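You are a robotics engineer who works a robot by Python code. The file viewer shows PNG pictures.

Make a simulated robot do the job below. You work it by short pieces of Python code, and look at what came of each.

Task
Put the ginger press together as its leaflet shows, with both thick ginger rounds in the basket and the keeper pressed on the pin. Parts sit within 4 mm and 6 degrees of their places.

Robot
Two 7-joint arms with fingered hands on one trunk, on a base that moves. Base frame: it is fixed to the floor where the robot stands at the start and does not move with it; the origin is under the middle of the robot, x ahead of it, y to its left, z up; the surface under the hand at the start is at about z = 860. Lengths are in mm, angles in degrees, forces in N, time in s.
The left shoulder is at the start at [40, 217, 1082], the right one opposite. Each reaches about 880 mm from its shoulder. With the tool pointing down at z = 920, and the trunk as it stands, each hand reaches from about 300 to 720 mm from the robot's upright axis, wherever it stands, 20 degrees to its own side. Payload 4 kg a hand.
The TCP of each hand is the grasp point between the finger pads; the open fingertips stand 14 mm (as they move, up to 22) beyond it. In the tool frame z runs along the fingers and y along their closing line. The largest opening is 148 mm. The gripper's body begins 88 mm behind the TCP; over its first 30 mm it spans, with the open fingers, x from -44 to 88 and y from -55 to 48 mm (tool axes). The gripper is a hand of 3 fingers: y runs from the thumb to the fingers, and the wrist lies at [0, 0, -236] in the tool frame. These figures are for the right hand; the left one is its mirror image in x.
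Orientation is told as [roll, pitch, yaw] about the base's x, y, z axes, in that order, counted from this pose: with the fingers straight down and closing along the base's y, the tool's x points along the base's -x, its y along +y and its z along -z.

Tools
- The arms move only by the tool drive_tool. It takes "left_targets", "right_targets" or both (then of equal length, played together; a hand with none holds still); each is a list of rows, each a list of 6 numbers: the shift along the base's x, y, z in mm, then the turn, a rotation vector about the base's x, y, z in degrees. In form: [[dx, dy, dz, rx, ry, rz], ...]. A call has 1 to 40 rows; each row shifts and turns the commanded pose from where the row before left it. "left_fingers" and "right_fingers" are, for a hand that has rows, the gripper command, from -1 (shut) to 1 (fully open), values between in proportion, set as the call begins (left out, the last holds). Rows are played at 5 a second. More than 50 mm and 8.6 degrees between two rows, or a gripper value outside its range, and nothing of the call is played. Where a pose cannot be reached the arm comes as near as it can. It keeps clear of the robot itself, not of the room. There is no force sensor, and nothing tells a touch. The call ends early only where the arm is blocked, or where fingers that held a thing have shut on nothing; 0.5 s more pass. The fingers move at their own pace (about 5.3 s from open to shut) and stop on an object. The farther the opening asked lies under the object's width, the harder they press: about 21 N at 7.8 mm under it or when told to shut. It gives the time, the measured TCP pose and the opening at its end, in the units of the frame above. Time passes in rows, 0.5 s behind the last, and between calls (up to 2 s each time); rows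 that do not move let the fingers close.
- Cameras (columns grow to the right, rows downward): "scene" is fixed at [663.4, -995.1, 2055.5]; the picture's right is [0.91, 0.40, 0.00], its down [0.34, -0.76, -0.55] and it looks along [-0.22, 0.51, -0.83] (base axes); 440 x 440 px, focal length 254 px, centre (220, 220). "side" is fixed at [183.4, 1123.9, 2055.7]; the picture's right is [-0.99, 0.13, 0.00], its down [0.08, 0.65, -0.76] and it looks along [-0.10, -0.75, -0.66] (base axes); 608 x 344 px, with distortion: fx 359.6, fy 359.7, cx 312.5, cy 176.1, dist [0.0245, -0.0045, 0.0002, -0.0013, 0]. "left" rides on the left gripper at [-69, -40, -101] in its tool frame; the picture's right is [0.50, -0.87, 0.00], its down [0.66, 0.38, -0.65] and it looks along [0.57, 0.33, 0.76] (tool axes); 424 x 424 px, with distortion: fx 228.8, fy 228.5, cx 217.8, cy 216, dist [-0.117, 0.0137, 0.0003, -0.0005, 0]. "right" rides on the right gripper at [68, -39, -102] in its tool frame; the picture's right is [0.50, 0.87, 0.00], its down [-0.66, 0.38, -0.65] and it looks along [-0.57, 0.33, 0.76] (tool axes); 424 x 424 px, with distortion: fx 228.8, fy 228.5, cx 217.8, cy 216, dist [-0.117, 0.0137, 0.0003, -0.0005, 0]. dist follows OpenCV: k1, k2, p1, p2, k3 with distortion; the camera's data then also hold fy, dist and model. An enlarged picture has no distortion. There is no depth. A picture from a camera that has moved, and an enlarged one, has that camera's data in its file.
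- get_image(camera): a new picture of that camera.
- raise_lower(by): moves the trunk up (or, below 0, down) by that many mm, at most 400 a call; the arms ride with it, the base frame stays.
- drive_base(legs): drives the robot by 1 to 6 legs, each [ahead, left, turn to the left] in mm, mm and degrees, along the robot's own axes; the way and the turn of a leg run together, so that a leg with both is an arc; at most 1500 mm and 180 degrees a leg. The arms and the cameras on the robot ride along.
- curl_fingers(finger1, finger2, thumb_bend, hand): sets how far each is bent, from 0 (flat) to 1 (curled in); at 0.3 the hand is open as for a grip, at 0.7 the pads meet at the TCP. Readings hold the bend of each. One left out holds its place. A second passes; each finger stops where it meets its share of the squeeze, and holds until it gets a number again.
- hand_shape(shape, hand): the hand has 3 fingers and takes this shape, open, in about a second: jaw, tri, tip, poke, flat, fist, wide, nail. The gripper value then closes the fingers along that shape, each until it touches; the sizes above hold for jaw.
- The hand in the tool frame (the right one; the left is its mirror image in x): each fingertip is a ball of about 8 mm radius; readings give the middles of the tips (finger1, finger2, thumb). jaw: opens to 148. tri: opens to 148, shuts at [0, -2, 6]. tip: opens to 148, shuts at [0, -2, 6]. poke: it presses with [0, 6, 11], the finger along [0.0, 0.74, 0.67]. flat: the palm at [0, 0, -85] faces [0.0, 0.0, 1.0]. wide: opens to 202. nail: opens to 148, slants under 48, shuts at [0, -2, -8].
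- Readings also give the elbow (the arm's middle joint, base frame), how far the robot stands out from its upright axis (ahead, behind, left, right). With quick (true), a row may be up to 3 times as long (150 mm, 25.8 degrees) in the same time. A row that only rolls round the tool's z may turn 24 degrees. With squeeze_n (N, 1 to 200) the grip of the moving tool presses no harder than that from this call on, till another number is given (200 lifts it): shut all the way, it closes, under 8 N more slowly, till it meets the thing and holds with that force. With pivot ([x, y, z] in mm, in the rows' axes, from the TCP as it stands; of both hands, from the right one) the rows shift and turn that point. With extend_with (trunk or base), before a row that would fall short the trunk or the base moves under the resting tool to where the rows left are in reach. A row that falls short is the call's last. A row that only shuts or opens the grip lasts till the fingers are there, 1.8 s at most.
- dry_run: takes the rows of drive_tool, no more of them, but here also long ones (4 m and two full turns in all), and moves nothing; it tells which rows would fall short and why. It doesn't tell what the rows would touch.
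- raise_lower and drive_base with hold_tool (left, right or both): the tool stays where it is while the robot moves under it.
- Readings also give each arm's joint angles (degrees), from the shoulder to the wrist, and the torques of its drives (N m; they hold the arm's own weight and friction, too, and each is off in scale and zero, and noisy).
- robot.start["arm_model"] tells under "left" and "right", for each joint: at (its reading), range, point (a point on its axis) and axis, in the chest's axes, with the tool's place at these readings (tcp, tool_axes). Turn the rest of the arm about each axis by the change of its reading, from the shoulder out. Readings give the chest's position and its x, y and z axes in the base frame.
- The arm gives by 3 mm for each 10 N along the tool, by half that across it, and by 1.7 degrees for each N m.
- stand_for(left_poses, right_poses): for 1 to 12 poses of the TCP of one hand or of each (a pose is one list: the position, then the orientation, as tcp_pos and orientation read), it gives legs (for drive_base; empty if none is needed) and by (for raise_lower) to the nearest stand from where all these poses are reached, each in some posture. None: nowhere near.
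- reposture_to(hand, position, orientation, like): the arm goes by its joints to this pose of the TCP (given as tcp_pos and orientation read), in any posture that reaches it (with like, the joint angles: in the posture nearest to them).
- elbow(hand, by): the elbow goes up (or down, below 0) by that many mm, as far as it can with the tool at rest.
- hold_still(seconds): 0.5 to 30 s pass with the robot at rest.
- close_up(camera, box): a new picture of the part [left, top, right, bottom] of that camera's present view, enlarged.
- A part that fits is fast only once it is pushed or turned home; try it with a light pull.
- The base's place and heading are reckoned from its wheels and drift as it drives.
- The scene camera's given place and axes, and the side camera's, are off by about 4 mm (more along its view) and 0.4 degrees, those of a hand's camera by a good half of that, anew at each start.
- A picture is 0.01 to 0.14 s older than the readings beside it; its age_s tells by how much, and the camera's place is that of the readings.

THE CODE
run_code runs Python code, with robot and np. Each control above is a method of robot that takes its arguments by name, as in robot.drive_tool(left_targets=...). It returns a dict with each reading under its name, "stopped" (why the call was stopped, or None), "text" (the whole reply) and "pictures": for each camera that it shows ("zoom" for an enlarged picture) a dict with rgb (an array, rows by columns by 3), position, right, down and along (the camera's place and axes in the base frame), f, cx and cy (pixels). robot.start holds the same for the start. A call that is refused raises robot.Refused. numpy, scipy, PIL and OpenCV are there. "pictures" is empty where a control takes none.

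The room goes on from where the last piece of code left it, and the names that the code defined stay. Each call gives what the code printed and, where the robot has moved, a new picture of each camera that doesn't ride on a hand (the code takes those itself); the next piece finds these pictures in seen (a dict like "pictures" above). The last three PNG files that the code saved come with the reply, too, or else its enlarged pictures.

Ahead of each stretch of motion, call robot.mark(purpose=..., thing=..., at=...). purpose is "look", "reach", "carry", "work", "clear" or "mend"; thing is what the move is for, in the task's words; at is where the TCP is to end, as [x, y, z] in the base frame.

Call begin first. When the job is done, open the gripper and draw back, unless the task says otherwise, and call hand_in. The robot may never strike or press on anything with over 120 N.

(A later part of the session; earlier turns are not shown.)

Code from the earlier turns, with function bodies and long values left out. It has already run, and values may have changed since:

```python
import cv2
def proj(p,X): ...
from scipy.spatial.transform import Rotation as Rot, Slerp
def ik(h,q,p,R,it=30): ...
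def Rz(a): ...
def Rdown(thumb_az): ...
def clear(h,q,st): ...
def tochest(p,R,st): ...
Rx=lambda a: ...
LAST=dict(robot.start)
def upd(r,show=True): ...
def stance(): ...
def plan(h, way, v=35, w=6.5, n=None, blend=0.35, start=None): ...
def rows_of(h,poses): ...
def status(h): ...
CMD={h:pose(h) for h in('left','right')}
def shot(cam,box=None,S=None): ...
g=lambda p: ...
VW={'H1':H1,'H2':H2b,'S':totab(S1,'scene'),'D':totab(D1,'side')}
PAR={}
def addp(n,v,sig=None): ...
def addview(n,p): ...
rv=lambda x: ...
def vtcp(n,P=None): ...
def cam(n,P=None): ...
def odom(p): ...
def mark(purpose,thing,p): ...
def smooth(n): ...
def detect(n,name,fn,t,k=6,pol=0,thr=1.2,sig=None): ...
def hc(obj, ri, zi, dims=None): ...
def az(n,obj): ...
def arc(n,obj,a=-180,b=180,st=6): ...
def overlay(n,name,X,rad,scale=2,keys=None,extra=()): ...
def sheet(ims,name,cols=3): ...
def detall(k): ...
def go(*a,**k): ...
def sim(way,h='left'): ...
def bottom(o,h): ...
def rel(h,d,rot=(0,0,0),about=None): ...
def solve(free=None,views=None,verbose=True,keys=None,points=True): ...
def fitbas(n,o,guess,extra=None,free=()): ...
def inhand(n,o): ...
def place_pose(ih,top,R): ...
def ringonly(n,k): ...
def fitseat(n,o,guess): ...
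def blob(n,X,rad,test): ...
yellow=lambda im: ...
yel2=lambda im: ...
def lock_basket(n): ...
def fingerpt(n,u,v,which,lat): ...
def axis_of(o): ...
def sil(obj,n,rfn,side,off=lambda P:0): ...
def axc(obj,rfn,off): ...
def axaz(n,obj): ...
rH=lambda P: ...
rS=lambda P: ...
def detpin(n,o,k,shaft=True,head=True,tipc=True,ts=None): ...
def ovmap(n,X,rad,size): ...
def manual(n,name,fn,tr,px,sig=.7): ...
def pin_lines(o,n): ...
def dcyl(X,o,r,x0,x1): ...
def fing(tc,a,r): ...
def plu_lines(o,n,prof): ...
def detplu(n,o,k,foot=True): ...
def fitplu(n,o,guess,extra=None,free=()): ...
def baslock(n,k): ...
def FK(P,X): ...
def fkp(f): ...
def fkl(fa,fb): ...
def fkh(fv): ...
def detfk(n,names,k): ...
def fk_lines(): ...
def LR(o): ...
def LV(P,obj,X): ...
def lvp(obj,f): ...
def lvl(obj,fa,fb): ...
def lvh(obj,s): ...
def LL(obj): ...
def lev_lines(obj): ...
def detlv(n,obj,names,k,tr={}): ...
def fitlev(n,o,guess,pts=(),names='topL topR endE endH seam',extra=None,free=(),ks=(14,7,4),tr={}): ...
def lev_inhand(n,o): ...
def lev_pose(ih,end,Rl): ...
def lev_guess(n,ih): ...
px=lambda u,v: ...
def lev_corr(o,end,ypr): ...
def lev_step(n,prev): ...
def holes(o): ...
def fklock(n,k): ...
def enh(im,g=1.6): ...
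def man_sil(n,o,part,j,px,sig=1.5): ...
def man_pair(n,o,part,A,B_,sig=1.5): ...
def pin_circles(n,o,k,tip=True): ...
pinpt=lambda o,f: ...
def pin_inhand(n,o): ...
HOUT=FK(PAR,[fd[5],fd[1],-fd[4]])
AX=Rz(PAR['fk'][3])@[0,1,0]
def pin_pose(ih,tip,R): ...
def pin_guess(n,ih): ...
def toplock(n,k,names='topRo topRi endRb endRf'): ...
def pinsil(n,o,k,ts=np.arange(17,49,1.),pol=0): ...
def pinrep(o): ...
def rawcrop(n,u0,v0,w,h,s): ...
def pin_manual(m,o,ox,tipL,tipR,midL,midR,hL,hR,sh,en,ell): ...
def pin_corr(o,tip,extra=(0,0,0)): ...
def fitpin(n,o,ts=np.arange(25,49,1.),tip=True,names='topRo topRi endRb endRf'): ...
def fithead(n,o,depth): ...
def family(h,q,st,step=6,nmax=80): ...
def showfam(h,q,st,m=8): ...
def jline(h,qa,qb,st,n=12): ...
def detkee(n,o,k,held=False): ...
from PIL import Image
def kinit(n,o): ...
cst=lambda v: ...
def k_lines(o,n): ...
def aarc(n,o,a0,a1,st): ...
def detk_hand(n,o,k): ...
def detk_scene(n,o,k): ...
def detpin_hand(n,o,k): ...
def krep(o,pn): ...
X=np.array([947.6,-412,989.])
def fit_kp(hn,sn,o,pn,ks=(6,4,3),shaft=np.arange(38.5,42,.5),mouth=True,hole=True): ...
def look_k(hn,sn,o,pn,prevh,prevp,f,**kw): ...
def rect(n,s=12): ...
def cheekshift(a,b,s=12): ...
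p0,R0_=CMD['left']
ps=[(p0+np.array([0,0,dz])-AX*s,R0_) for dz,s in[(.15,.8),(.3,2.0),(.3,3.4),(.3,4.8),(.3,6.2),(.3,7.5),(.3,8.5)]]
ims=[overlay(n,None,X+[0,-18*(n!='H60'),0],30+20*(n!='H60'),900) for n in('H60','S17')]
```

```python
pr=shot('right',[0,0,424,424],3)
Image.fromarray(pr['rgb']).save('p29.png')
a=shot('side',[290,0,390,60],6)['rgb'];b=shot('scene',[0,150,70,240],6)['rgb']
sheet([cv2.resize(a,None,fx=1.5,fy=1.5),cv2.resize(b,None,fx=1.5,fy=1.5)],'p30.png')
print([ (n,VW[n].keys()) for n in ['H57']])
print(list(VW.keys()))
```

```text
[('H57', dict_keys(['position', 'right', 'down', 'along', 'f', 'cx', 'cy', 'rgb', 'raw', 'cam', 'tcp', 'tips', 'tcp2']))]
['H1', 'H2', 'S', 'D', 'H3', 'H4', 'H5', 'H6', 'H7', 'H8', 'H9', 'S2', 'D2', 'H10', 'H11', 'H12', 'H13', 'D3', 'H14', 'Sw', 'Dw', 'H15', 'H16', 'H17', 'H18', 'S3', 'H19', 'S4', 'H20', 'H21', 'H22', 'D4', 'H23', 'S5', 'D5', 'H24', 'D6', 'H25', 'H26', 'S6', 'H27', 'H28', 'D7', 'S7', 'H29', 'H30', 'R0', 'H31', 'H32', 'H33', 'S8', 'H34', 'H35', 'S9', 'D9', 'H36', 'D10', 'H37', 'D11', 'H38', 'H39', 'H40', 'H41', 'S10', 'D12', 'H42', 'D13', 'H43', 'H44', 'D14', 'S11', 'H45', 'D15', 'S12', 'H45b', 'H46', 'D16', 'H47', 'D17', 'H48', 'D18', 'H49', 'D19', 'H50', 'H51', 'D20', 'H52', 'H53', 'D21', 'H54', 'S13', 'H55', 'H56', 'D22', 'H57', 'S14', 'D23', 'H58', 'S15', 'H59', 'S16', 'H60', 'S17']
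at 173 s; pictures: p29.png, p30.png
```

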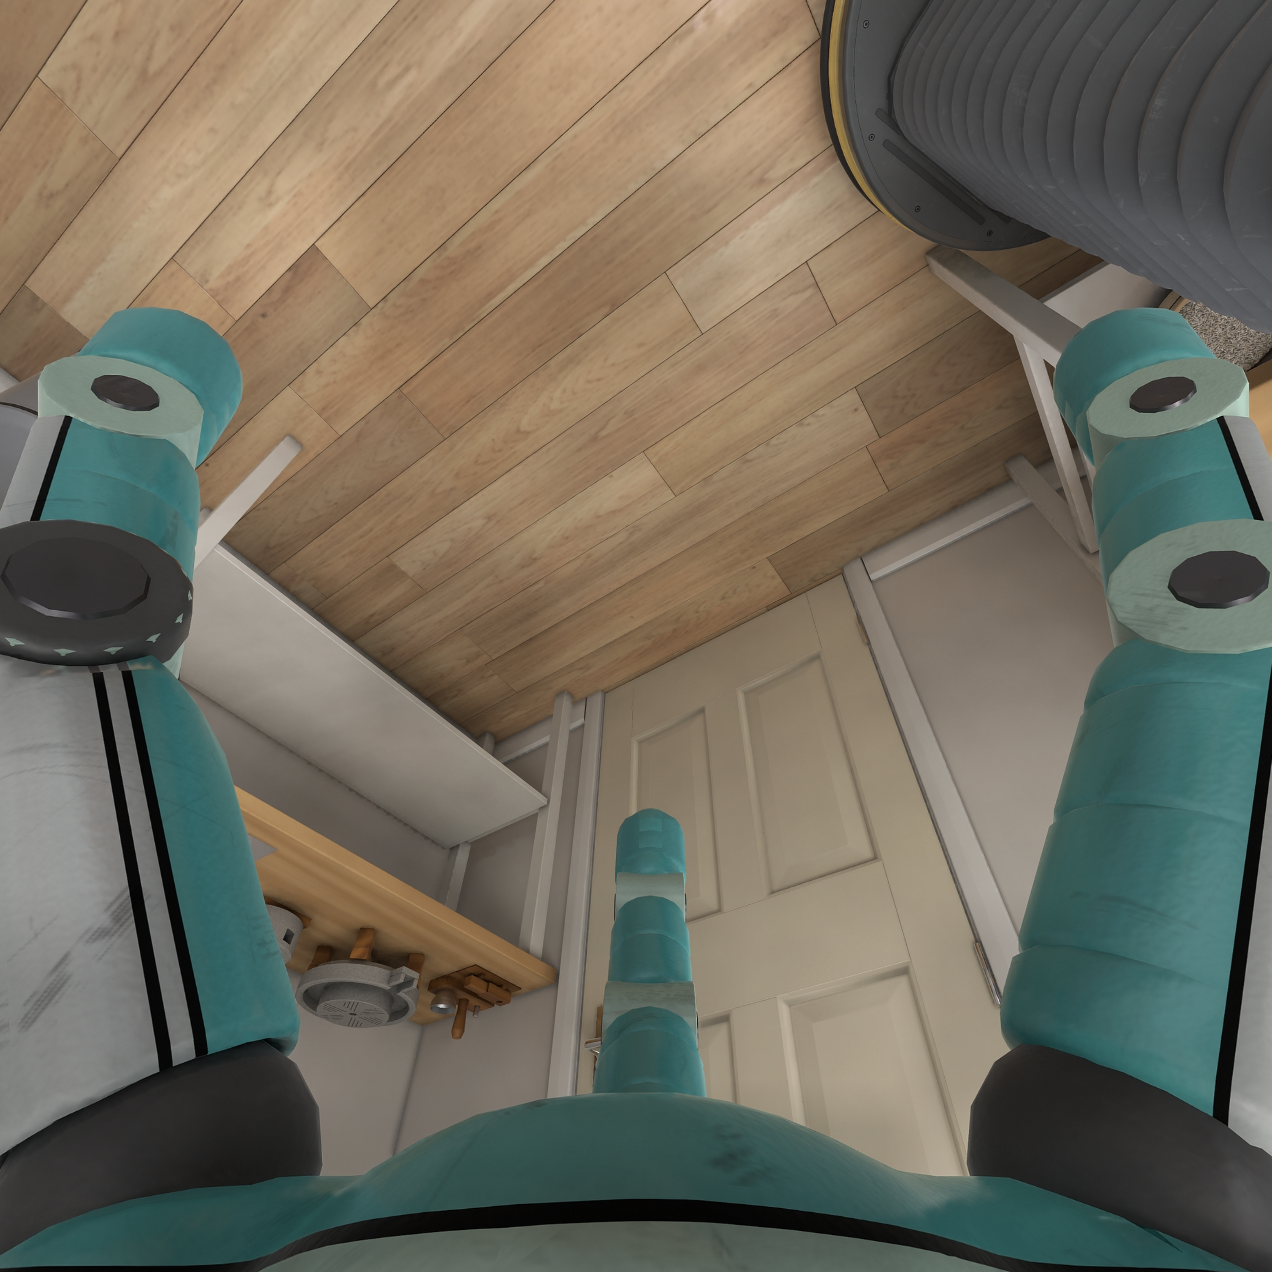

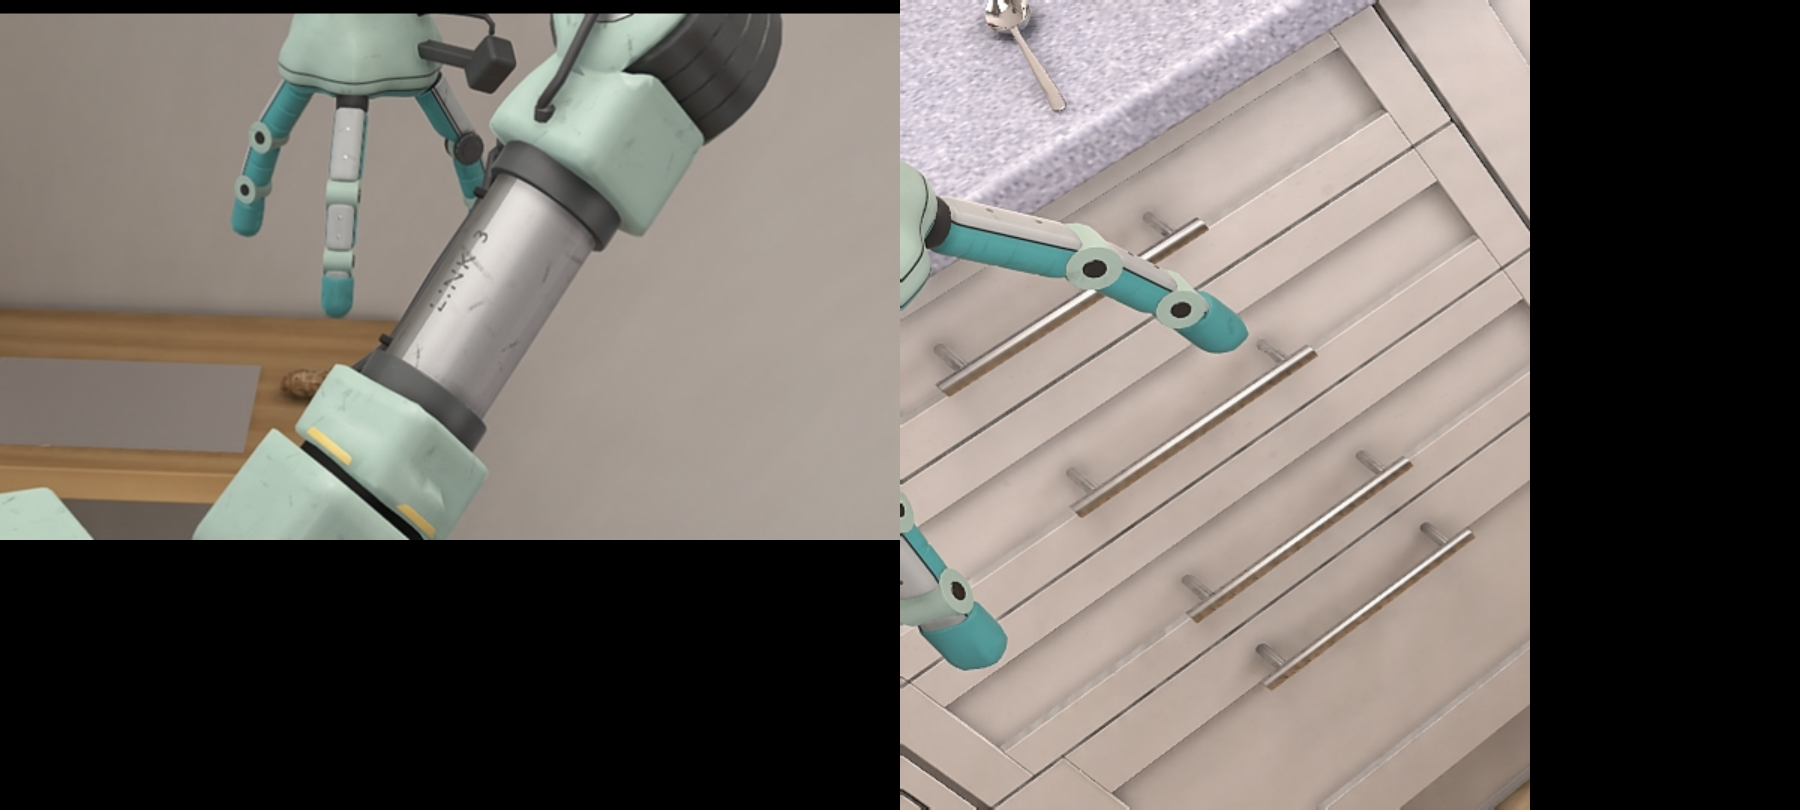

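```python
C=np.array([68,-39,-102.]);Rc=np.stack([[0.50,0.87,0],[-0.66,0.38,-0.65],[-0.57,0.33,0.76]],1);Rc=Rot.from_matrix(Rc).as_matrix()
er=np.array([np.cos(np.radians(30)),np.sin(np.radians(30)),0]);nn=np.array([er[1],-er[0],0])
def onfing(px,off):
    d=Rc@np.array([(px[0]-pr['cx'])/pr['f'],(px[1]-pr['cy'])/pr['f'],1]);s=(off-C@nn)/(d@nn);P=C+s*d;return round(P@er,1),round(P[2],1)
for nm,px,off in[('distal',(1162,395),9.5),('distal inner edge',(1087,412),9),('knuckle',(1218,578),10.5),('tip inner',(1054,375),1),('tip end',(1130,309),4)]: print(nm,onfing(px,off))
print(robot.start['text'])
```

```text
distal (np.float64(77.6), np.float64(-18.2))
distal inner edge (np.float64(70.9), np.float64(-13.9))
knuckle (np.float64(66.1), np.float64(-50.1))
tip inner (np.float64(76.4), np.float64(12.0))
tip end (np.float64(89.5), np.float64(15.0))
time_s: 0.0
left_tcp_pos: [505.8, -23.9, 1120.3]
left_orientation: [0.0, 0.1, -0.1]
left_gripper_width: 147.9
left_shape: jaw
left_bend: [0.3, 0.3, 0.3]
left_fingertips: [[-70.6, 40.9, 5.9], [71.4, 40.9, 6.3], [0.0, -82.7, 5.8]]
left_joint angles: [125.7, 1.4, -99.8, 60.0, -98.9, 125.2, -75.2]
left_joint torques: [24.37, 2.08, 3.22, -1.55, 0.13, 0.03, 0.02]
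left_elbow: [340.1, 194.7, 1292.0]
right_tcp_pos: [362.3, -412.2, 1167.5]
right_orientation: [0.1, 0.0, -0.2]
right_gripper_width: 148.1
right_shape: jaw
right_bend: [0.3, 0.3, 0.3]
right_fingertips: [[71.0, 41.1, 6.2], [-71.8, 40.9, 5.3], [-0.3, -81.6, 5.6]]
right_joint angles: [-3.6, 137.3, 17.0, 92.5, -81.9, 118.0, 64.5]
right_joint torques: [7.34, 11.07, 4.9, -3.79, -0.06, 0.1, -0.04]
right_elbow: [87.1, -458.2, 1352.9]
trunk travel left (down, up): [-252.0, 254.0]
robot x, y, heading: [-2.4, 0.8, 0.0]
stands out: [600.0, 276.0, 276.0, 536.0]
chest position: [5.2, -2.1, 1081.7]
chest axes: [[1.0, 0.0, -0.0038], [0.0, 1.0, 0.0018], [0.0038, -0.0018, 1.0]]
at 173 s; pictures: none, as the robot has not moved
```

```python
st=stance();qn=np.array(LAST['left_joint angles'])
RP=Rz(-0.4)@Rx(5)@Rdown(-90)   # tool z leans to +v at the tips, so the thumb tip (at -v) lies lower
print(RP.round(3))
pP=np.array([947.4,-392,1045.])
for seed in([74,116,-107,96,-104,68,-60],[42,75,-120,50,-100,100,-60],[42,75,-120,50,60,-100,100]):
    q,e=ik('left',seed,*tochest(pP,RP,st),it=100);print(q.round(),round(e,2))
    if e<1: showfam('left',q,st)
p0,R0_=CMD['left'];pb=p0+AX*35
print('cart 1')
sim([(pb,R0_),(pb+[0,10,50],Rx(45)@R0_@Rz(-85)),(pP,RP)])
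print('cart 2')
sim([(pb,R0_),(pb+[0,10,50],Rx(45)@R0_@Rz(95)),(pP,RP)])
print('cart S')
sim([(pb,R0_),(pb+[0,10,50],Rx(45)@R0_),(pP+[0,-85,0],Rx(-9)@Rdown(90))])
```

```text
[[-1.     0.007  0.001]
 [ 0.007  0.996  0.087]
 [ 0.     0.087 -0.996]]
[  71.   81.  -74.   79. -131.  111.  -64.] 0.0
    [ 127   76 -146   79 -108   92  -56] elbow [ 793. -193. 1358.] 29 wall
    [ 114   79 -128   79 -115   98  -58] elbow [ 794. -186. 1338.] 29 wall
    [  97   81 -106   79 -122  104  -60] elbow [ 794. -182. 1319.] 29 wall
    [  82   81  -88   79 -127  108  -62] elbow [ 793. -181. 1306.] 29 wall
    [  68   81  -70   79 -132  112  -65] elbow [ 793. -180. 1293.] 29 wall
    [  54   79  -52   79 -139  118  -68] elbow [ 791. -181. 1278.] 29 wall
    [  40   76  -32   79 -150  126  -74] elbow [ 788. -184. 1253.] 29 wall
    [  33   72  -18   79 -162  136  -83] elbow [ 784. -191. 1228.] 29 wall
[  88.   81.  -95.   79. -125.  106.  -61.] 0.0
    [ 126   77 -144   79 -108   92  -56] elbow [ 794. -192. 1356.] 29 wall
    [ 113   79 -127   79 -116   98  -58] elbow [ 794. -186. 1336.] 29 wall
    [  96   81 -104   79 -123  104  -60] elbow [ 794. -182. 1318.] 29 wall
    [  81   81  -86   79 -128  108  -62] elbow [ 793. -181. 1305.] 29 wall
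    [  67   80  -69   79 -133  113  -65] elbow [ 792. -180. 1292.] 29 wall
    [  53   79  -51   79 -139  118  -68] elbow [ 791. -181. 1276.] 29 wall
    [  39   75  -30   79 -151  127  -75] elbow [ 788. -185. 1251.] 29 wall
    [  33   71  -17   79 -164  137  -83] elbow [ 784. -192. 1227.] 29 wall
[ 124.   74. -147.   74.  131.  -89.  172.] 13.07
cart 1
0          [  37   75 -120   45   33  113    6] elbow [ 773. -162. 1211.] 65 tofu tofu 65 err 0.0
1          [ 18 105 -65  82 -11  45 160] elbow [ 756.  -94. 1385.] 66 wall tofu 182 err 0.0
2          [-42 125  -9  79 150 -61 154] elbow [ 777. -269. 1448.] 29 wall tofu 236 err 46.1
cart 2
0          [  37   75 -120   45   33  113    6] elbow [ 773. -162. 1211.] 65 tofu tofu 65 err 0.0
1          [ 65 103 -95  82 -42  49   0] elbow [ 741.  -57. 1336.] 25 wall tofu 149 err 0.0
2          [  74   81  -77   79 -130  111  -64] elbow [ 793. -180. 1299.] -2 wall tofu 136 err 0.0
cart S
0          [  37   75 -120   45   33  113    6] elbow [ 773. -162. 1211.] 65 tofu tofu 65 err 0.0
1          [ 47 103 -83  82 -31  47  89] elbow [ 746.  -68. 1355.] 66 wall tofu 162 err 0.0
2          [  52   73  -45   76 -131  106  119] elbow [ 793. -208. 1257.] 63 wall tofu 117 err 0.0
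at 173 s; pictures: none, as the robot has not moved
```

```python
seen_=set()
for n,v in VW.items():
    if v['cam']=='left' and 'tips' in v:
        t=np.array(v['tips']);r_=round(np.hypot(t[:,0],t[:,1]).mean()/3)*3
        if r_ not in seen_: seen_.add(r_);print(n,np.hypot(t[:,0],t[:,1]).round(1),t[:,2])
qa=sim([(pb,R0_)])
qb,e=ik('left',[80,81,-86,79,-128,108,-62],*tochest(pP,RP,st));jline('left',qa,qb,st)
def handpts(p,R,rs):
    out=[]
    for az,r_ in zip((150,30,-90),rs):
        e=np.array([np.cos(np.radians(az)),np.sin(np.radians(az)),0]);rd=np.interp(r_,[8,15,82,100],[25,32,77.6,90]);zd=np.interp(r_,[8,82],[-12,-18]);rk=np.interp(r_,[8,82,100],[48,66,73])
        J=[e*r_+[0,0,6],e*rd+[0,0,zd],e*rk+[0,0,-46],e*35+[0,0,-90]]
        for a,b in zip(J,J[1:]): out+=[a+(b-a)*s for s in np.linspace(0,1,5)]
    return p+np.array(out)@R.T
def boxd(P,lo,hi): return np.linalg.norm(np.maximum(0,np.maximum(np.array(lo)-P,P-np.array(hi))),axis=1).min()
def chk(poses,rs):
    q=np.array(LAST['left_joint angles'])
    for i,(p,R) in enumerate(poses):
        q0=q;q,e=ik('left',q,*tochest(p,R,st));P=handpts(p,R,rs(i) if callable(rs) else rs);c=clear('left',q,st)
        print(i,p.round(),q.round().astype(int),'dq',round(np.abs(q-q0).max()),round(c[0]),c[1],'fing wall',round(1076-P[:,0].max()-10),'post',round(boxd(P,[931,-457,860],[968,-419,1006])-9),'pin',round(boxd(P,[937,-474,978],[958,-400,999])-9),'lev',round(boxd(P,[730,-450,975],[960,-425,1004])-9),'zmin',round(P[:,2].min()-9),round(e,1))
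def Rmid(s): return Rx(90*s)@R0_@Rz(190*s)
print(Rot.from_matrix(Rmid(1)@RP.T).as_rotvec(degrees=True))
way=[(p0+AX*32,R0_),(np.array([935,-355,1015.]),Rmid(.25)),(np.array([915,-355,1040.]),Rmid(.5)),(np.array([912,-370,1050.]),Rx(2)@Rmid(.75)),(np.array([947.4,-390,1036.]),RP)]
ps=plan('left',way,v=12,w=7.8);print(len(ps));chk(ps,[22,22,95])
```

```text
H1 [81.6 82.3 82.7] [5.9 6.3 5.8]
H2 [70.5 71.  70.2] [4.8 6.5 5.8]
H3 [46.4 46.  47.5] [5.9 6.  6.2]
H4 [29.2 32.  32.3] [5.6 6.  4.3]
H8 [40.7 41.7 42.7] [5.4 6.6 5.8]
H9 [39.2 40.  40.4] [5.7 6.  6.4]
H11 [29.4 28.6 25.5] [6.1 6.7 4.7]
H14 [36.8 36.7 36.8] [6.5 5.7 5.4]
H16 [20.8 20.9 18.3] [6.5 5.8 6.1]
H20 [25.7 25.4 25. ] [5.9 5.3 5.2]
H23 [30.1 35.1 30.5] [6.1 6.7 6.2]
H27 [19.9 18.1 18.4] [4.6 6.9 5.6]
H33 [24.3  5.4 11.1] [4.8 4.1 2.6]
H35 [24.3  5.6  9.8] [4.8 4.9 2. ]
H51 [6.8 7.6 7.3] [6.3 6.3 6.5]
0          [  37   75 -120   45   33  113    6] elbow [ 773. -162. 1211.] 65 tofu tofu 65 err 0.0
   0.0 tcp [ 949. -370.  991.] dir [ 0.   -1.   -0.02] wrist [ 948. -134.  996.] elbow [ 773. -162. 1211.] 65 tofu dev 0
   0.08 tcp [ 908. -395.  992.] dir [-0.19 -0.98 -0.04] wrist [ 952. -163. 1001.] elbow [ 776. -167. 1218.] 62 wall dev 46
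   0.17 tcp [ 868. -412.  995.] dir [-0.37 -0.93 -0.06] wrist [ 955. -193. 1009.] elbow [ 779. -172. 1225.] 47 post dev 88
   0.25 tcp [ 832. -420.  999.] dir [-0.54 -0.84 -0.1 ] wrist [ 959. -223. 1022.] elbow [ 782. -175. 1232.] 36 post dev 124
   0.33 tcp [ 802. -421. 1001.] dir [-0.68 -0.72 -0.16] wrist [ 962. -253. 1037.] elbow [ 785. -179. 1240.] 33 post dev 153
   0.42 tcp [ 780. -416. 1001.] dir [-0.78 -0.57 -0.24] wrist [ 964. -281. 1057.] elbow [ 787. -181. 1248.] 26 post dev 173
   0.5 tcp [ 769. -408.  998.] dir [-0.84 -0.42 -0.35] wrist [ 966. -308. 1080.] elbow [ 789. -183. 1256.] 23 post dev 182
   0.58 tcp [ 770. -398.  994.] dir [-0.83 -0.27 -0.48] wrist [ 967. -333. 1107.] elbow [ 790. -184. 1265.] 23 post dev 180
   0.67 tcp [ 785. -389.  990.] dir [-0.77 -0.14 -0.62] wrist [ 966. -356. 1137.] elbow [ 792. -185. 1273.] 26 post dev 165
   0.75 tcp [ 812. -384.  990.] dir [-0.65 -0.04 -0.76] wrist [ 964. -375. 1170.] elbow [ 792. -185. 1281.] 7 post dev 138
   0.83 tcp [ 850. -383.  997.] dir [-0.47  0.04 -0.88] wrist [ 960. -392. 1205.] elbow [ 793. -184. 1289.] 27 post dev 99
   0.92 tcp [ 896. -386. 1014.] dir [-0.25  0.08 -0.97] wrist [ 955. -404. 1242.] elbow [ 793. -183. 1297.] 49 wall dev 52
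   1.0 tcp [ 947. -392. 1045.] dir [ 0.    0.09 -1.  ] wrist [ 947. -412. 1280.] elbow [ 793. -181. 1305.] 29 wall dev 0
[-3.80053345 -0.13388494  0.40132361]
32
0 [ 949. -401.  991.] [  41   75 -120   48   34  106    9] dq 1 64 post fing wall 69 post 3 pin -1 lev 9 zmin 888 0.0
1 [ 949. -393.  991.] [  40   75 -120   48   34  108    8] dq 2 66 wall fing wall 69 post 11 pin -1 lev 17 zmin 888 0.0
2 [ 949. -381.  991.] [  39   75 -120   46   33  110    7] dq 3 66 wall fing wall 69 post 23 pin 6 lev 29 zmin 888 0.0
3 [ 948. -373.  992.] [  39   76 -120   47   32  110    5] dq 2 64 wall fing wall 70 post 31 pin 14 lev 37 zmin 889 0.0
4 [ 946. -369.  996.] [  41   79 -120   50   29  106    1] dq 5 62 wall fing wall 74 post 33 pin 16 lev 40 zmin 891 0.0
5 [ 944. -367.  999.] [  44   82 -120   54   27   99   -2] dq 6 62 wall fing wall 79 post 35 pin 19 lev 41 zmin 896 0.0
6 [ 942. -364. 1003.] [  48   85 -119   58   24   92   -5] dq 7 63 wall fing wall 85 post 37 pin 22 lev 44 zmin 902 0.0
7 [ 940. -361. 1006.] [  50   89 -117   62   21   84   -7] dq 8 66 wall fing wall 91 post 40 pin 26 lev 46 zmin 910 0.0
8 [ 938. -359. 1010.] [  53   92 -115   67   18   77   -9] dq 7 69 wall fing wall 85 post 43 pin 30 lev 49 zmin 919 0.0
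9 [ 936. -357. 1013.] [  54   95 -113   70   15   70  -11] dq 7 72 wall fing wall 77 post 45 pin 33 lev 51 zmin 929 0.0
10 [ 933. -356. 1017.] [  55   97 -110   73   10   64  -11] dq 6 75 wall fing wall 70 post 47 pin 36 lev 53 zmin 940 0.0
11 [ 930. -355. 1021.] [  56   99 -107   76    5   59  -11] dq 5 77 wall fing wall 65 post 48 pin 39 lev 54 zmin 952 0.0
12 [ 927. -355. 1024.] [  56  101 -103   79   -1   55  -11] dq 6 78 wall fing wall 61 post 49 pin 41 lev 55 zmin 965 0.0
13 [ 925. -355. 1028.] [ 55 103 -99  81  -8  51 -10] dq 6 80 wall fing wall 58 post 51 pin 44 lev 56 zmin 978 0.0
14 [ 922. -355. 1032.] [ 53 104 -95  84 -14  48  -9] dq 6 84 wall fing wall 56 post 53 pin 48 lev 57 zmin 991 0.0
15 [ 919. -355. 1035.] [ 51 105 -91  87 -21  45  -7] dq 7 88 wall fing wall 55 post 55 pin 51 lev 58 zmin 1004 0.0
16 [ 917. -356. 1038.] [ 48 106 -87  89 -28  44  -6] dq 7 91 wall fing wall 55 post 56 pin 53 lev 58 zmin 1013 0.0
17 [ 915. -357. 1041.] [ 45 106 -82  90 -35  43  -5] dq 7 90 wall fing wall 56 post 58 pin 56 lev 58 zmin 1015 0.0
18 [ 914. -359. 1043.] [ 42 106 -77  91 -43  44  -4] dq 8 81 wall fing wall 58 post 59 pin 57 lev 57 zmin 1017 0.0
19 [ 914. -361. 1044.] [ 39 106 -72  92 -51  46  -4] dq 8 73 wall fing wall 60 post 57 pin 58 lev 56 zmin 1018 0.0
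20 [ 913. -363. 1046.] [ 36 105 -67  92 -58  49  -4] dq 8 66 wall fing wall 64 post 54 pin 58 lev 55 zmin 1020 0.0
21 [ 913. -365. 1047.] [ 33 105 -62  93 -66  52  -5] dq 8 61 wall fing wall 69 post 52 pin 57 lev 55 zmin 1023 0.0
22 [ 913. -368. 1048.] [ 30 104 -57  93 -73  56  -6] dq 7 56 wall fing wall 75 post 51 pin 56 lev 54 zmin 1025 0.0
23 [ 915. -370. 1048.] [ 28 103 -52  93 -80  61 -10] dq 7 50 wall fing wall 80 post 49 pin 53 lev 53 zmin 1026 0.0
24 [ 918. -373. 1047.] [ 25 100 -46  92 -87  67 -14] dq 7 44 wall fing wall 86 post 46 pin 51 lev 50 zmin 1027 0.0
25 [ 922. -376. 1046.] [ 23  97 -40  90 -95  75 -21] dq 8 38 wall fing wall 91 post 41 pin 47 lev 45 zmin 1027 0.0
26 [ 927. -378. 1044.] [  21   93  -33   87 -105   86  -30] dq 11 32 wall fing wall 96 post 35 pin 43 lev 40 zmin 1026 0.0
27 [ 932. -381. 1042.] [  22   87  -27   85 -118   99  -40] dq 13 28 wall fing wall 99 post 31 pin 36 lev 36 zmin 1025 0.0
28 [ 937. -384. 1040.] [  28   82  -26   83 -130  110  -52] dq 12 27 wall fing wall 90 post 27 pin 28 lev 33 zmin 1024 0.0
29 [ 942. -387. 1038.] [  35   79  -31   81 -139  117  -62] dq 10 27 wall fing wall 81 post 25 pin 22 lev 31 zmin 1020 0.0
30 [ 946. -389. 1037.] [  39   78  -34   80 -143  120  -68] dq 6 28 wall fing wall 76 post 23 pin 18 lev 30 zmin 1015 0.0
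31 [ 947. -390. 1036.] [  41   77  -36   79 -145  122  -71] dq 3 29 wall fing wall 74 post 22 pin 16 lev 29 zmin 1013 0.0
at 173 s; pictures: none, as the robot has not moved
```

```python
mark('clear','keeper',p0+AX*32)
r=go('left',width=27,hold=1)
addview('H61',shot('left',[100,60,330,300],6));addview('S18',shot('scene',[255,265,338,348],6))
PAR['v_H61']=PAR['v_H60'].copy()
ims=[overlay(n,None,X+[0,-18*(n!='H61'),0],36+20*(n!='H61'),900,keys=['zz'],extra=k_lines('kh@60',n)[2:5]+pin_lines('pin@60',n)[4:6]*(n!='H61')) for n in('H61','S18')]
sheet(ims,'p31.png');print(LAST['left_bend'])
```

```text
left t 173.9 tcp [ 948.7 -403.4  991.2] off [0.2 1.3 0.3] [-0.02  0.1   0.17] w 24.5 tips [[-15.8, 8.0, 4.9], [16.1, 8.4, 6.5], [-0.6, -19.8, 6.3]] 
   q [41.7, 75.3, -119.7, 49.4, 34.0, 105.8, 8.3] elbow [ 776. -170. 1219.] tau [7.84, 9.23, 2.01, -1.82, 0.47, 0.98, 0.02] chest [164.0, -356.7, 1316.6] base [158.9, -355.5, -75.1]
[0.65, 0.65, 0.63]
at 174 s; pictures: scene, side, p31.png
```

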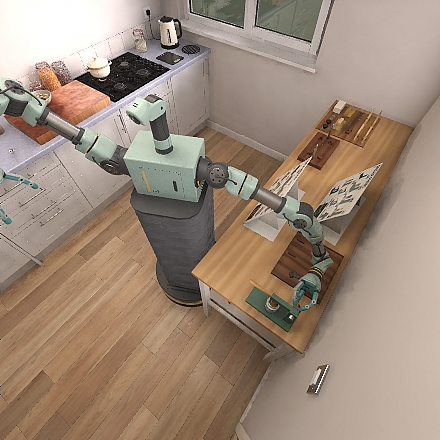

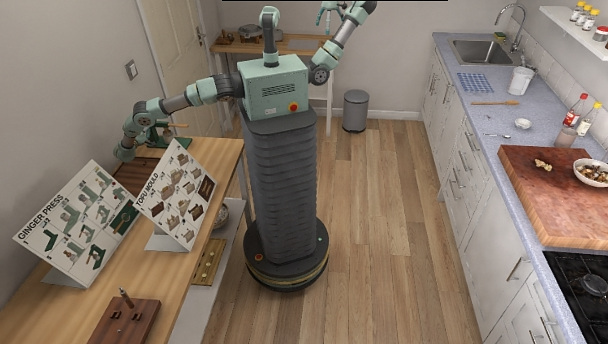

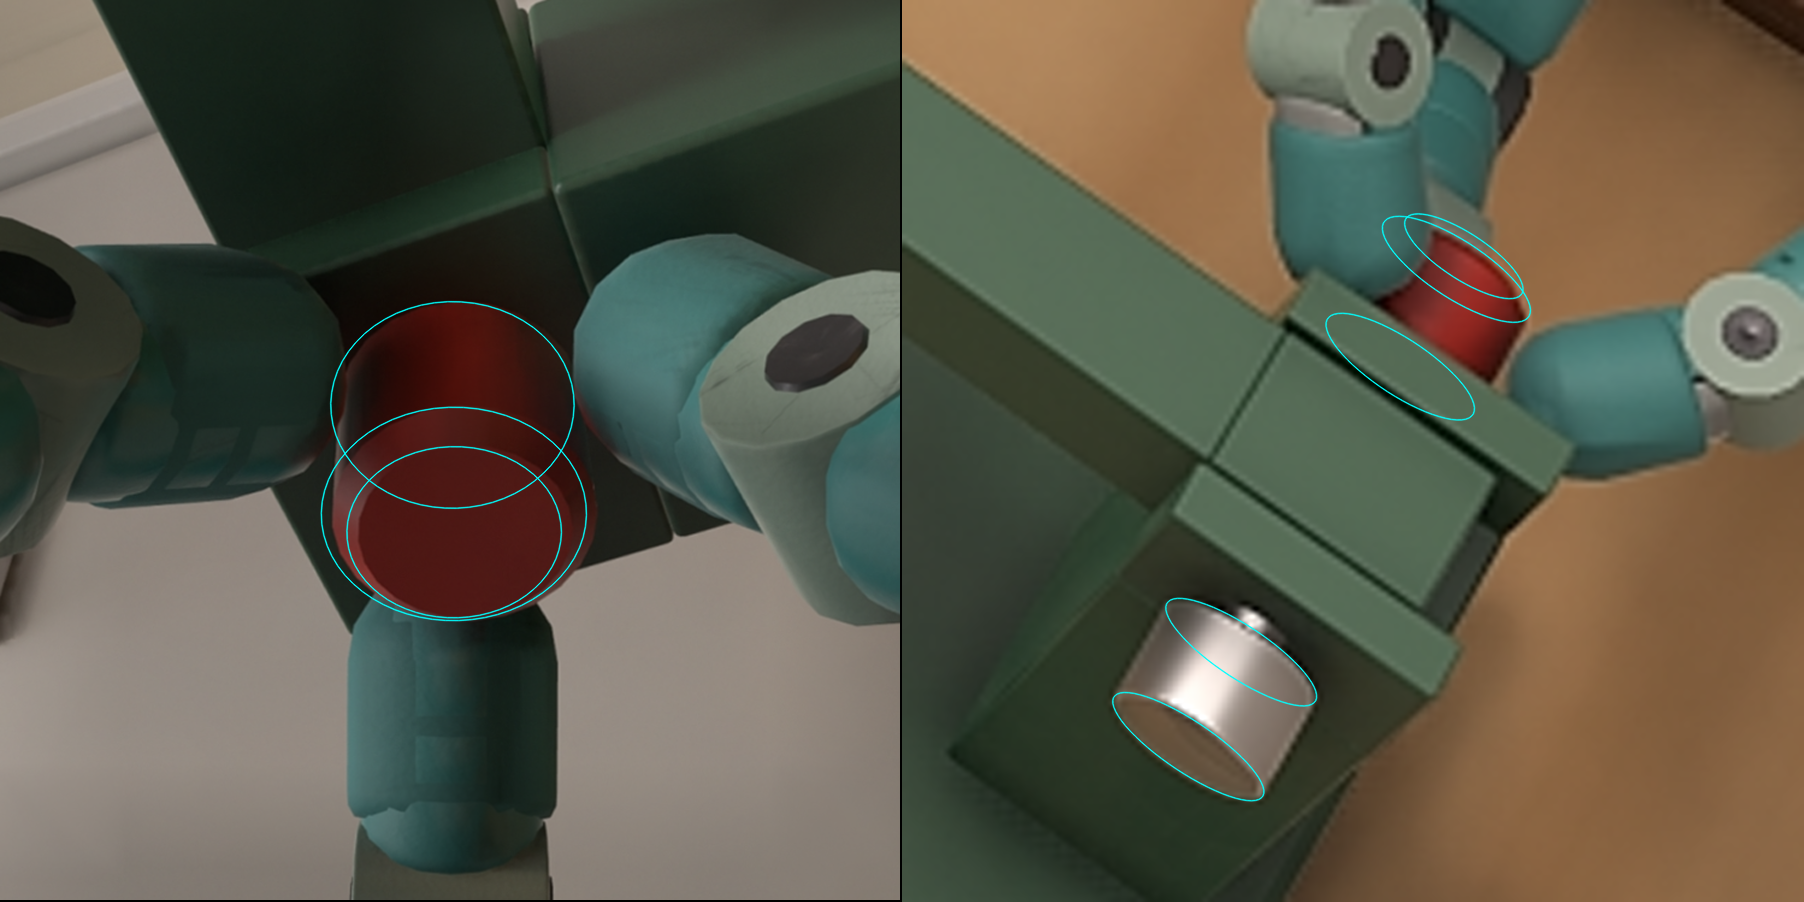

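```python
p0,R0_=CMD['left']
ps=[(p0+np.array([0,0,dz])+AX*s,R0_) for dz,s in[(-.8,0),(-1.5,1),(-1.8,5),(-1.8,13),(-1.5,23),(-1,32)]]
r=go('left',poses=ps,width=32,squeeze_n=200)
mark('reach','keeper and pin head',[947.4,-388,1036.])
r=upd(robot.curl_fingers(finger1=0.7,finger2=0.7,thumb_bend=0.23,hand='left'),False);status('left');print(LAST['left_bend'],LAST['left_shape'],r['stopped'])
addview('H62',shot('left',[100,60,330,300],6));addview('S19',shot('scene',[255,265,338,348],6))
PAR['v_H62']=PAR['v_H60'].copy()
ims=[overlay(n,None,X+[0,-18*(n!='H62'),0],46+30*(n!='H62'),900,keys=['zz'],extra=k_lines('kh@60',n)[2:5]+pin_lines('pin@60',n)[4:6]*(n!='H62')) for n in('H62','S19')]
sheet(ims,'p32.png')
```

```text
left t 175.9 tcp [ 949.5 -373.4  990.7] off [ 0.6 -0.7  0.8] [-0.02  0.1   0.17] w 32.3 tips [[-20.7, 11.5, 6.0], [19.9, 11.3, 6.4], [0.9, -22.9, 6.0]] 
   q [36.3, 75.2, -119.2, 45.6, 32.8, 113.0, 6.0] elbow [ 770. -167. 1214.] tau [6.11, 10.76, 1.43, -1.66, 0.54, 1.12, 0.02] chest [163.9, -356.7, 1316.6] base [158.9, -355.5, -75.1]
left t 177.2 tcp [ 949.5 -373.1  990.8] off [ 0.5 -0.4  0.9] [-0.02  0.1   0.17] w 67.4 tips [[-7.4, 4.6, 7.7], [8.3, 3.4, 5.8], [-0.1, -79.0, 6.7]] 
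   q [36.2, 75.2, -119.2, 45.6, 32.8, 113.0, 5.9] elbow [ 770. -167. 1214.] tau [6.42, 10.57, 0.83, -1.65, 0.49, 1.01, 0.03] chest [163.9, -356.8, 1316.6] base [158.9, -355.5, -75.1]
[0.69, 0.69, 0.35] fingers None
at 177 s; pictures: scene, side, p32.png
```

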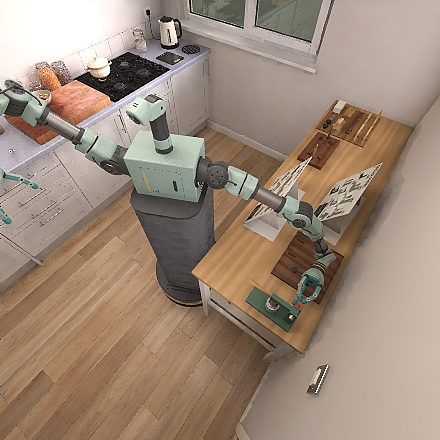

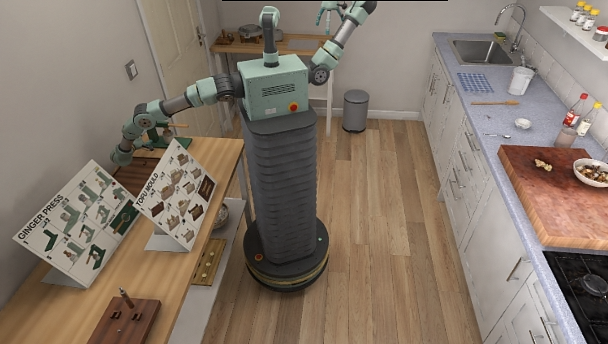

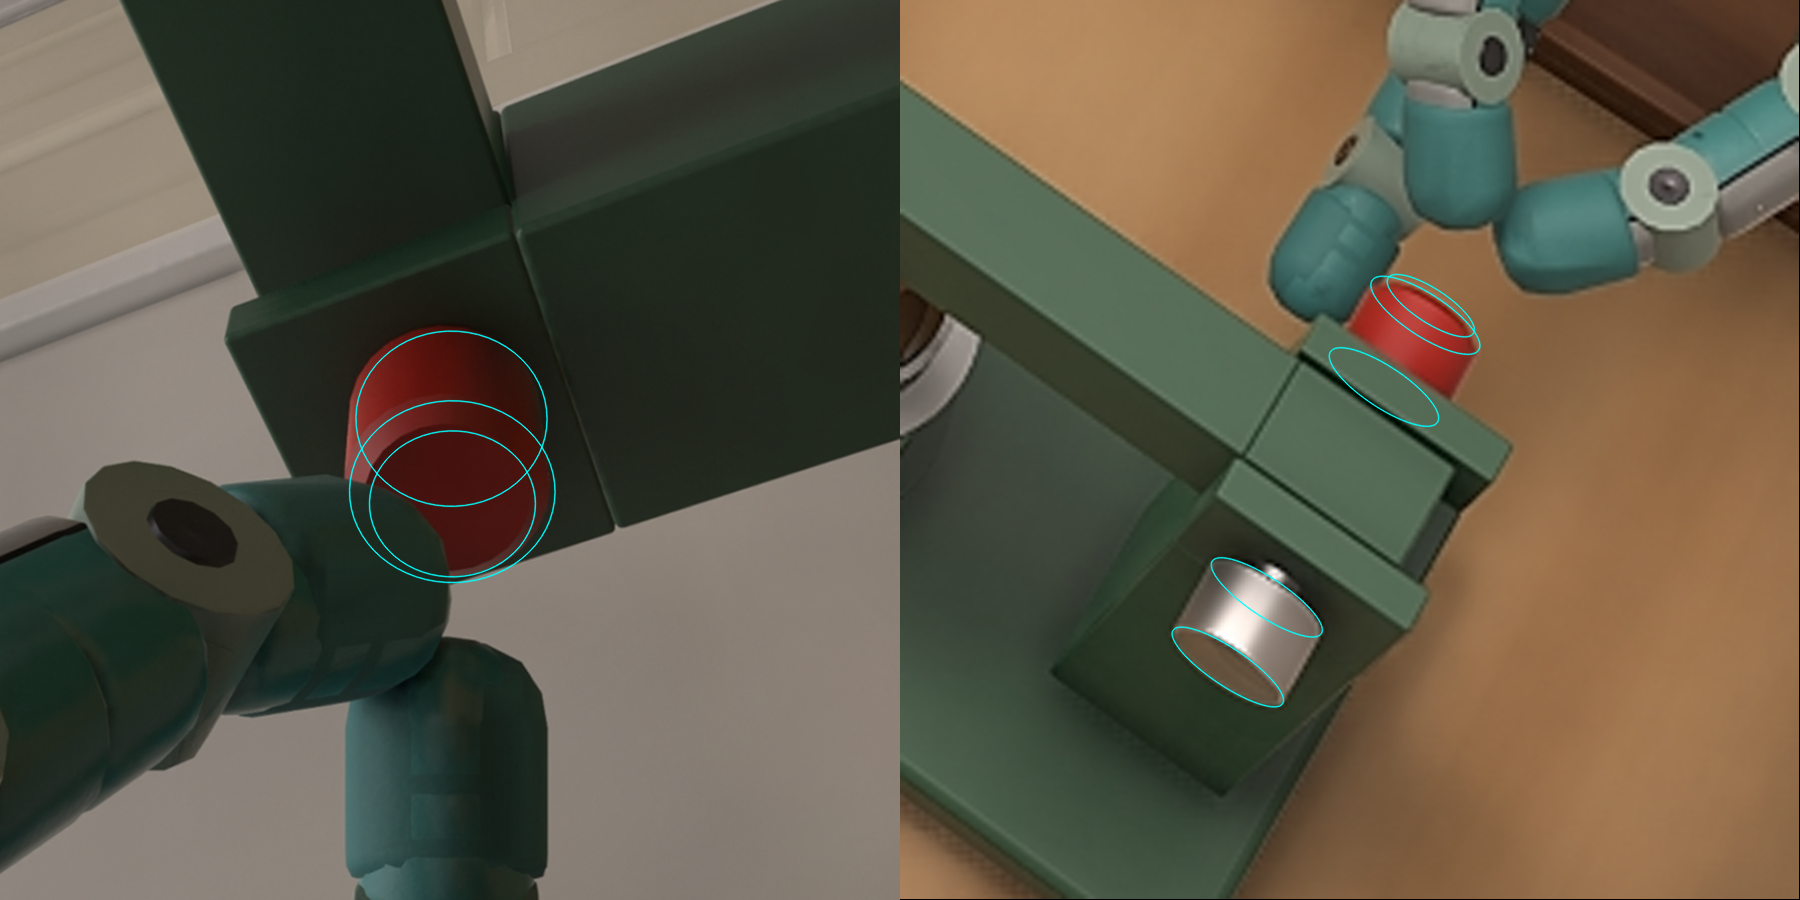

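```python
r=robot.get_image(camera='left');print({k:r[k] for k in r if k in('time_s','left_fingertips','left_bend')})
def Rmid2(sp,sy): return Rx(sp)@R0_@Rz(sy)
pP=np.array([947.4,-388,1032.])
way=[(np.array([938,-360,1015.]),Rmid2(26,32)),(np.array([915,-358,1042.]),Rmid2(54,80)),(np.array([908,-372,1054.]),Rmid2(80,138)),(pP,RP)]
ps=plan('left',way,v=20,w=8.0);print(len(ps));chk(ps,[8,8,100])
print(max(np.linalg.norm(x[3:]) for x in rows_of('left',ps)))
go('left',poses=ps,dry=True)
```

```text
{}
29
0 [ 948. -372.  991.] [  38   76 -119   47   32  110    6] dq 3 65 wall fing wall 73 post 32 pin 13 lev 38 zmin 883 0.0
1 [ 947. -370.  995.] [  42   79 -120   51   30  104    5] dq 6 63 wall fing wall 75 post 33 pin 14 lev 39 zmin 886 0.0
2 [ 945. -368. 1000.] [  47   84 -119   57   26   93    4] dq 10 63 wall fing wall 79 post 35 pin 17 lev 41 zmin 891 0.0
3 [ 943. -365. 1004.] [  52   89 -118   63   22   82    5] dq 11 65 wall fing wall 85 post 37 pin 20 lev 43 zmin 899 0.0
4 [ 940. -363. 1009.] [  55   93 -115   68   16   72    8] dq 11 68 wall fing wall 90 post 40 pin 23 lev 46 zmin 908 0.0
5 [ 938. -361. 1014.] [  57   96 -111   72   10   63   10] dq 9 71 wall fing wall 92 post 42 pin 26 lev 48 zmin 918 0.0
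6 [ 935. -360. 1018.] [  57   99 -107   76    2   57   13] dq 8 73 wall fing wall 85 post 43 pin 29 lev 50 zmin 929 0.0
7 [ 932. -359. 1022.] [  57  101 -102   78   -6   53   16] dq 8 73 wall fing wall 78 post 45 pin 31 lev 51 zmin 940 0.0
8 [ 929. -359. 1026.] [ 55 102 -97  81 -15  51  18] dq 9 74 wall fing wall 72 post 46 pin 34 lev 52 zmin 952 0.0
9 [ 925. -359. 1030.] [ 53 103 -92  83 -24  48  21] dq 9 77 wall fing wall 66 post 48 pin 37 lev 54 zmin 965 0.0
10 [ 922. -359. 1034.] [ 50 104 -87  86 -32  46  24] dq 8 82 wall fing wall 62 post 50 pin 41 lev 55 zmin 978 0.0
11 [ 919. -359. 1037.] [ 47 105 -82  89 -40  45  27] dq 8 86 wall fing wall 59 post 52 pin 44 lev 57 zmin 991 0.0
12 [ 917. -359. 1040.] [ 44 105 -77  91 -48  46  28] dq 8 89 wall fing wall 56 post 53 pin 47 lev 57 zmin 1003 0.0
13 [ 915. -360. 1043.] [ 41 105 -72  92 -56  48  28] dq 8 91 wall fing wall 54 post 55 pin 49 lev 58 zmin 1013 0.0
14 [ 913. -361. 1045.] [ 39 105 -68  92 -63  51  26] dq 7 91 wall fing wall 54 post 55 pin 50 lev 58 zmin 1021 0.0
15 [ 913. -363. 1046.] [ 37 104 -64  92 -69  55  23] dq 7 89 wall fing wall 54 post 56 pin 52 lev 58 zmin 1028 0.0
16 [ 912. -365. 1048.] [ 35 103 -59  92 -76  60  20] dq 7 81 wall fing wall 56 post 56 pin 53 lev 57 zmin 1031 0.0
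17 [ 911. -366. 1049.] [ 33 102 -55  93 -82  65  16] dq 7 74 wall fing wall 59 post 53 pin 54 lev 57 zmin 1032 0.0
18 [ 910. -368. 1051.] [ 31 101 -51  93 -89  70  12] dq 7 68 wall fing wall 64 post 49 pin 55 lev 57 zmin 1034 0.0
19 [ 910. -370. 1052.] [ 30  99 -47  94 -95  75   7] dq 6 63 wall fing wall 69 post 47 pin 55 lev 53 zmin 1035 0.0
20 [ 912. -372. 1051.] [  28   97  -43   93 -101   80    1] dq 7 57 wall fing wall 75 post 44 pin 53 lev 50 zmin 1035 0.0
21 [ 915. -374. 1050.] [  27   95  -39   92 -107   86   -7] dq 8 50 wall fing wall 80 post 40 pin 50 lev 45 zmin 1034 0.0
22 [ 919. -376. 1048.] [  27   92  -35   90 -113   93  -17] dq 9 44 wall fing wall 86 post 35 pin 45 lev 39 zmin 1032 0.0
23 [ 924. -379. 1045.] [  28   88  -32   88 -120  100  -28] dq 11 37 wall fing wall 91 post 29 pin 37 lev 35 zmin 1029 0.0
24 [ 930. -381. 1042.] [  31   84  -32   85 -127  107  -39] dq 11 32 wall fing wall 98 post 25 pin 30 lev 32 zmin 1026 0.0
25 [ 936. -383. 1038.] [  35   82  -33   83 -133  113  -50] dq 11 29 wall fing wall 95 post 24 pin 23 lev 31 zmin 1021 0.0
26 [ 942. -386. 1035.] [  39   79  -36   81 -138  116  -60] dq 10 28 wall fing wall 86 post 24 pin 18 lev 31 zmin 1015 0.0
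27 [ 945. -387. 1033.] [  41   78  -38   80 -141  118  -66] dq 6 28 wall fing wall 80 post 23 pin 15 lev 31 zmin 1010 0.0
28 [ 947. -388. 1032.] [  42   78  -39   79 -142  119  -69] dq 3 29 wall fing wall 77 post 23 pin 14 lev 30 zmin 1008 0.0
7.908410317027914
29 every row is in reach
left fingertips at the last pose, as now bent (base frame): [[870.0, -558.0, 1025.0], [855.0, -555.0, 1026.0], [847.0, -636.0, 1019.0]]
at 177 s; pictures: scene, side
```

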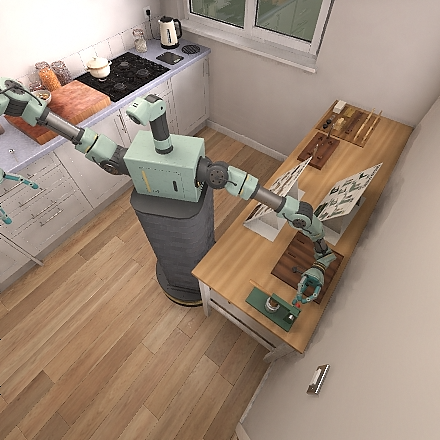

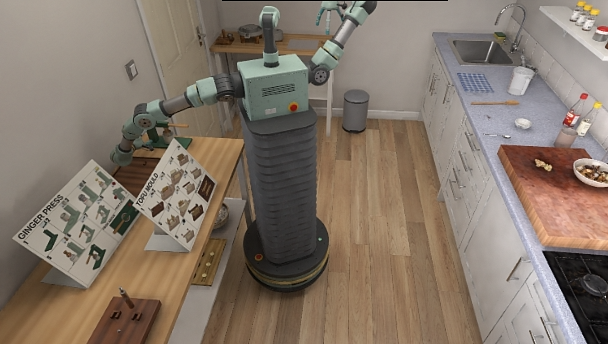

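```python
r=go('left',poses=ps);print(LAST['left_bend'])
addview('H63',shot('left',[0,0,424,360],6));addview('S20',shot('scene',[255,265,338,348],6));addview('D24',shot('side',[120,100,221,157],6))
ims=[overlay(n,None,np.array([947.5,-436,995]),rad,900,keys=['zz'],extra=k_lines('kh@60',n)[2:5]+pin_lines('pin@60',n)[4:6]) for n,rad in(('H63',75),('S20',90))]
sheet(ims,'p33.png')
sheet([overlay('D24',None,np.array([947.5,-436,1010]),110,800,keys=['zz'])],'p34.png')
```

```text
left t 183.5 tcp [ 947.6 -388.3 1032.8] off [ 0.2 -0.3  0.8] [-0.   -0.1   0.12] w 84.7 tips [[-7.4, 4.6, 7.7], [8.3, 3.4, 5.8], [-0.8, -95.3, 1.1]] 
   q [38.8, 78.2, -35.2, 80.5, -142.8, 119.5, -69.5] elbow [ 786. -177. 1263.] tau [12.81, 9.13, 4.81, 1.43, 0.0, -0.04, -0.05] chest [165.2, -359.0, 1317.2] base [158.9, -355.5, -75.1]
[0.69, 0.69, 0.27]
at 184 s; pictures: scene, side, p33.png, p34.png
```

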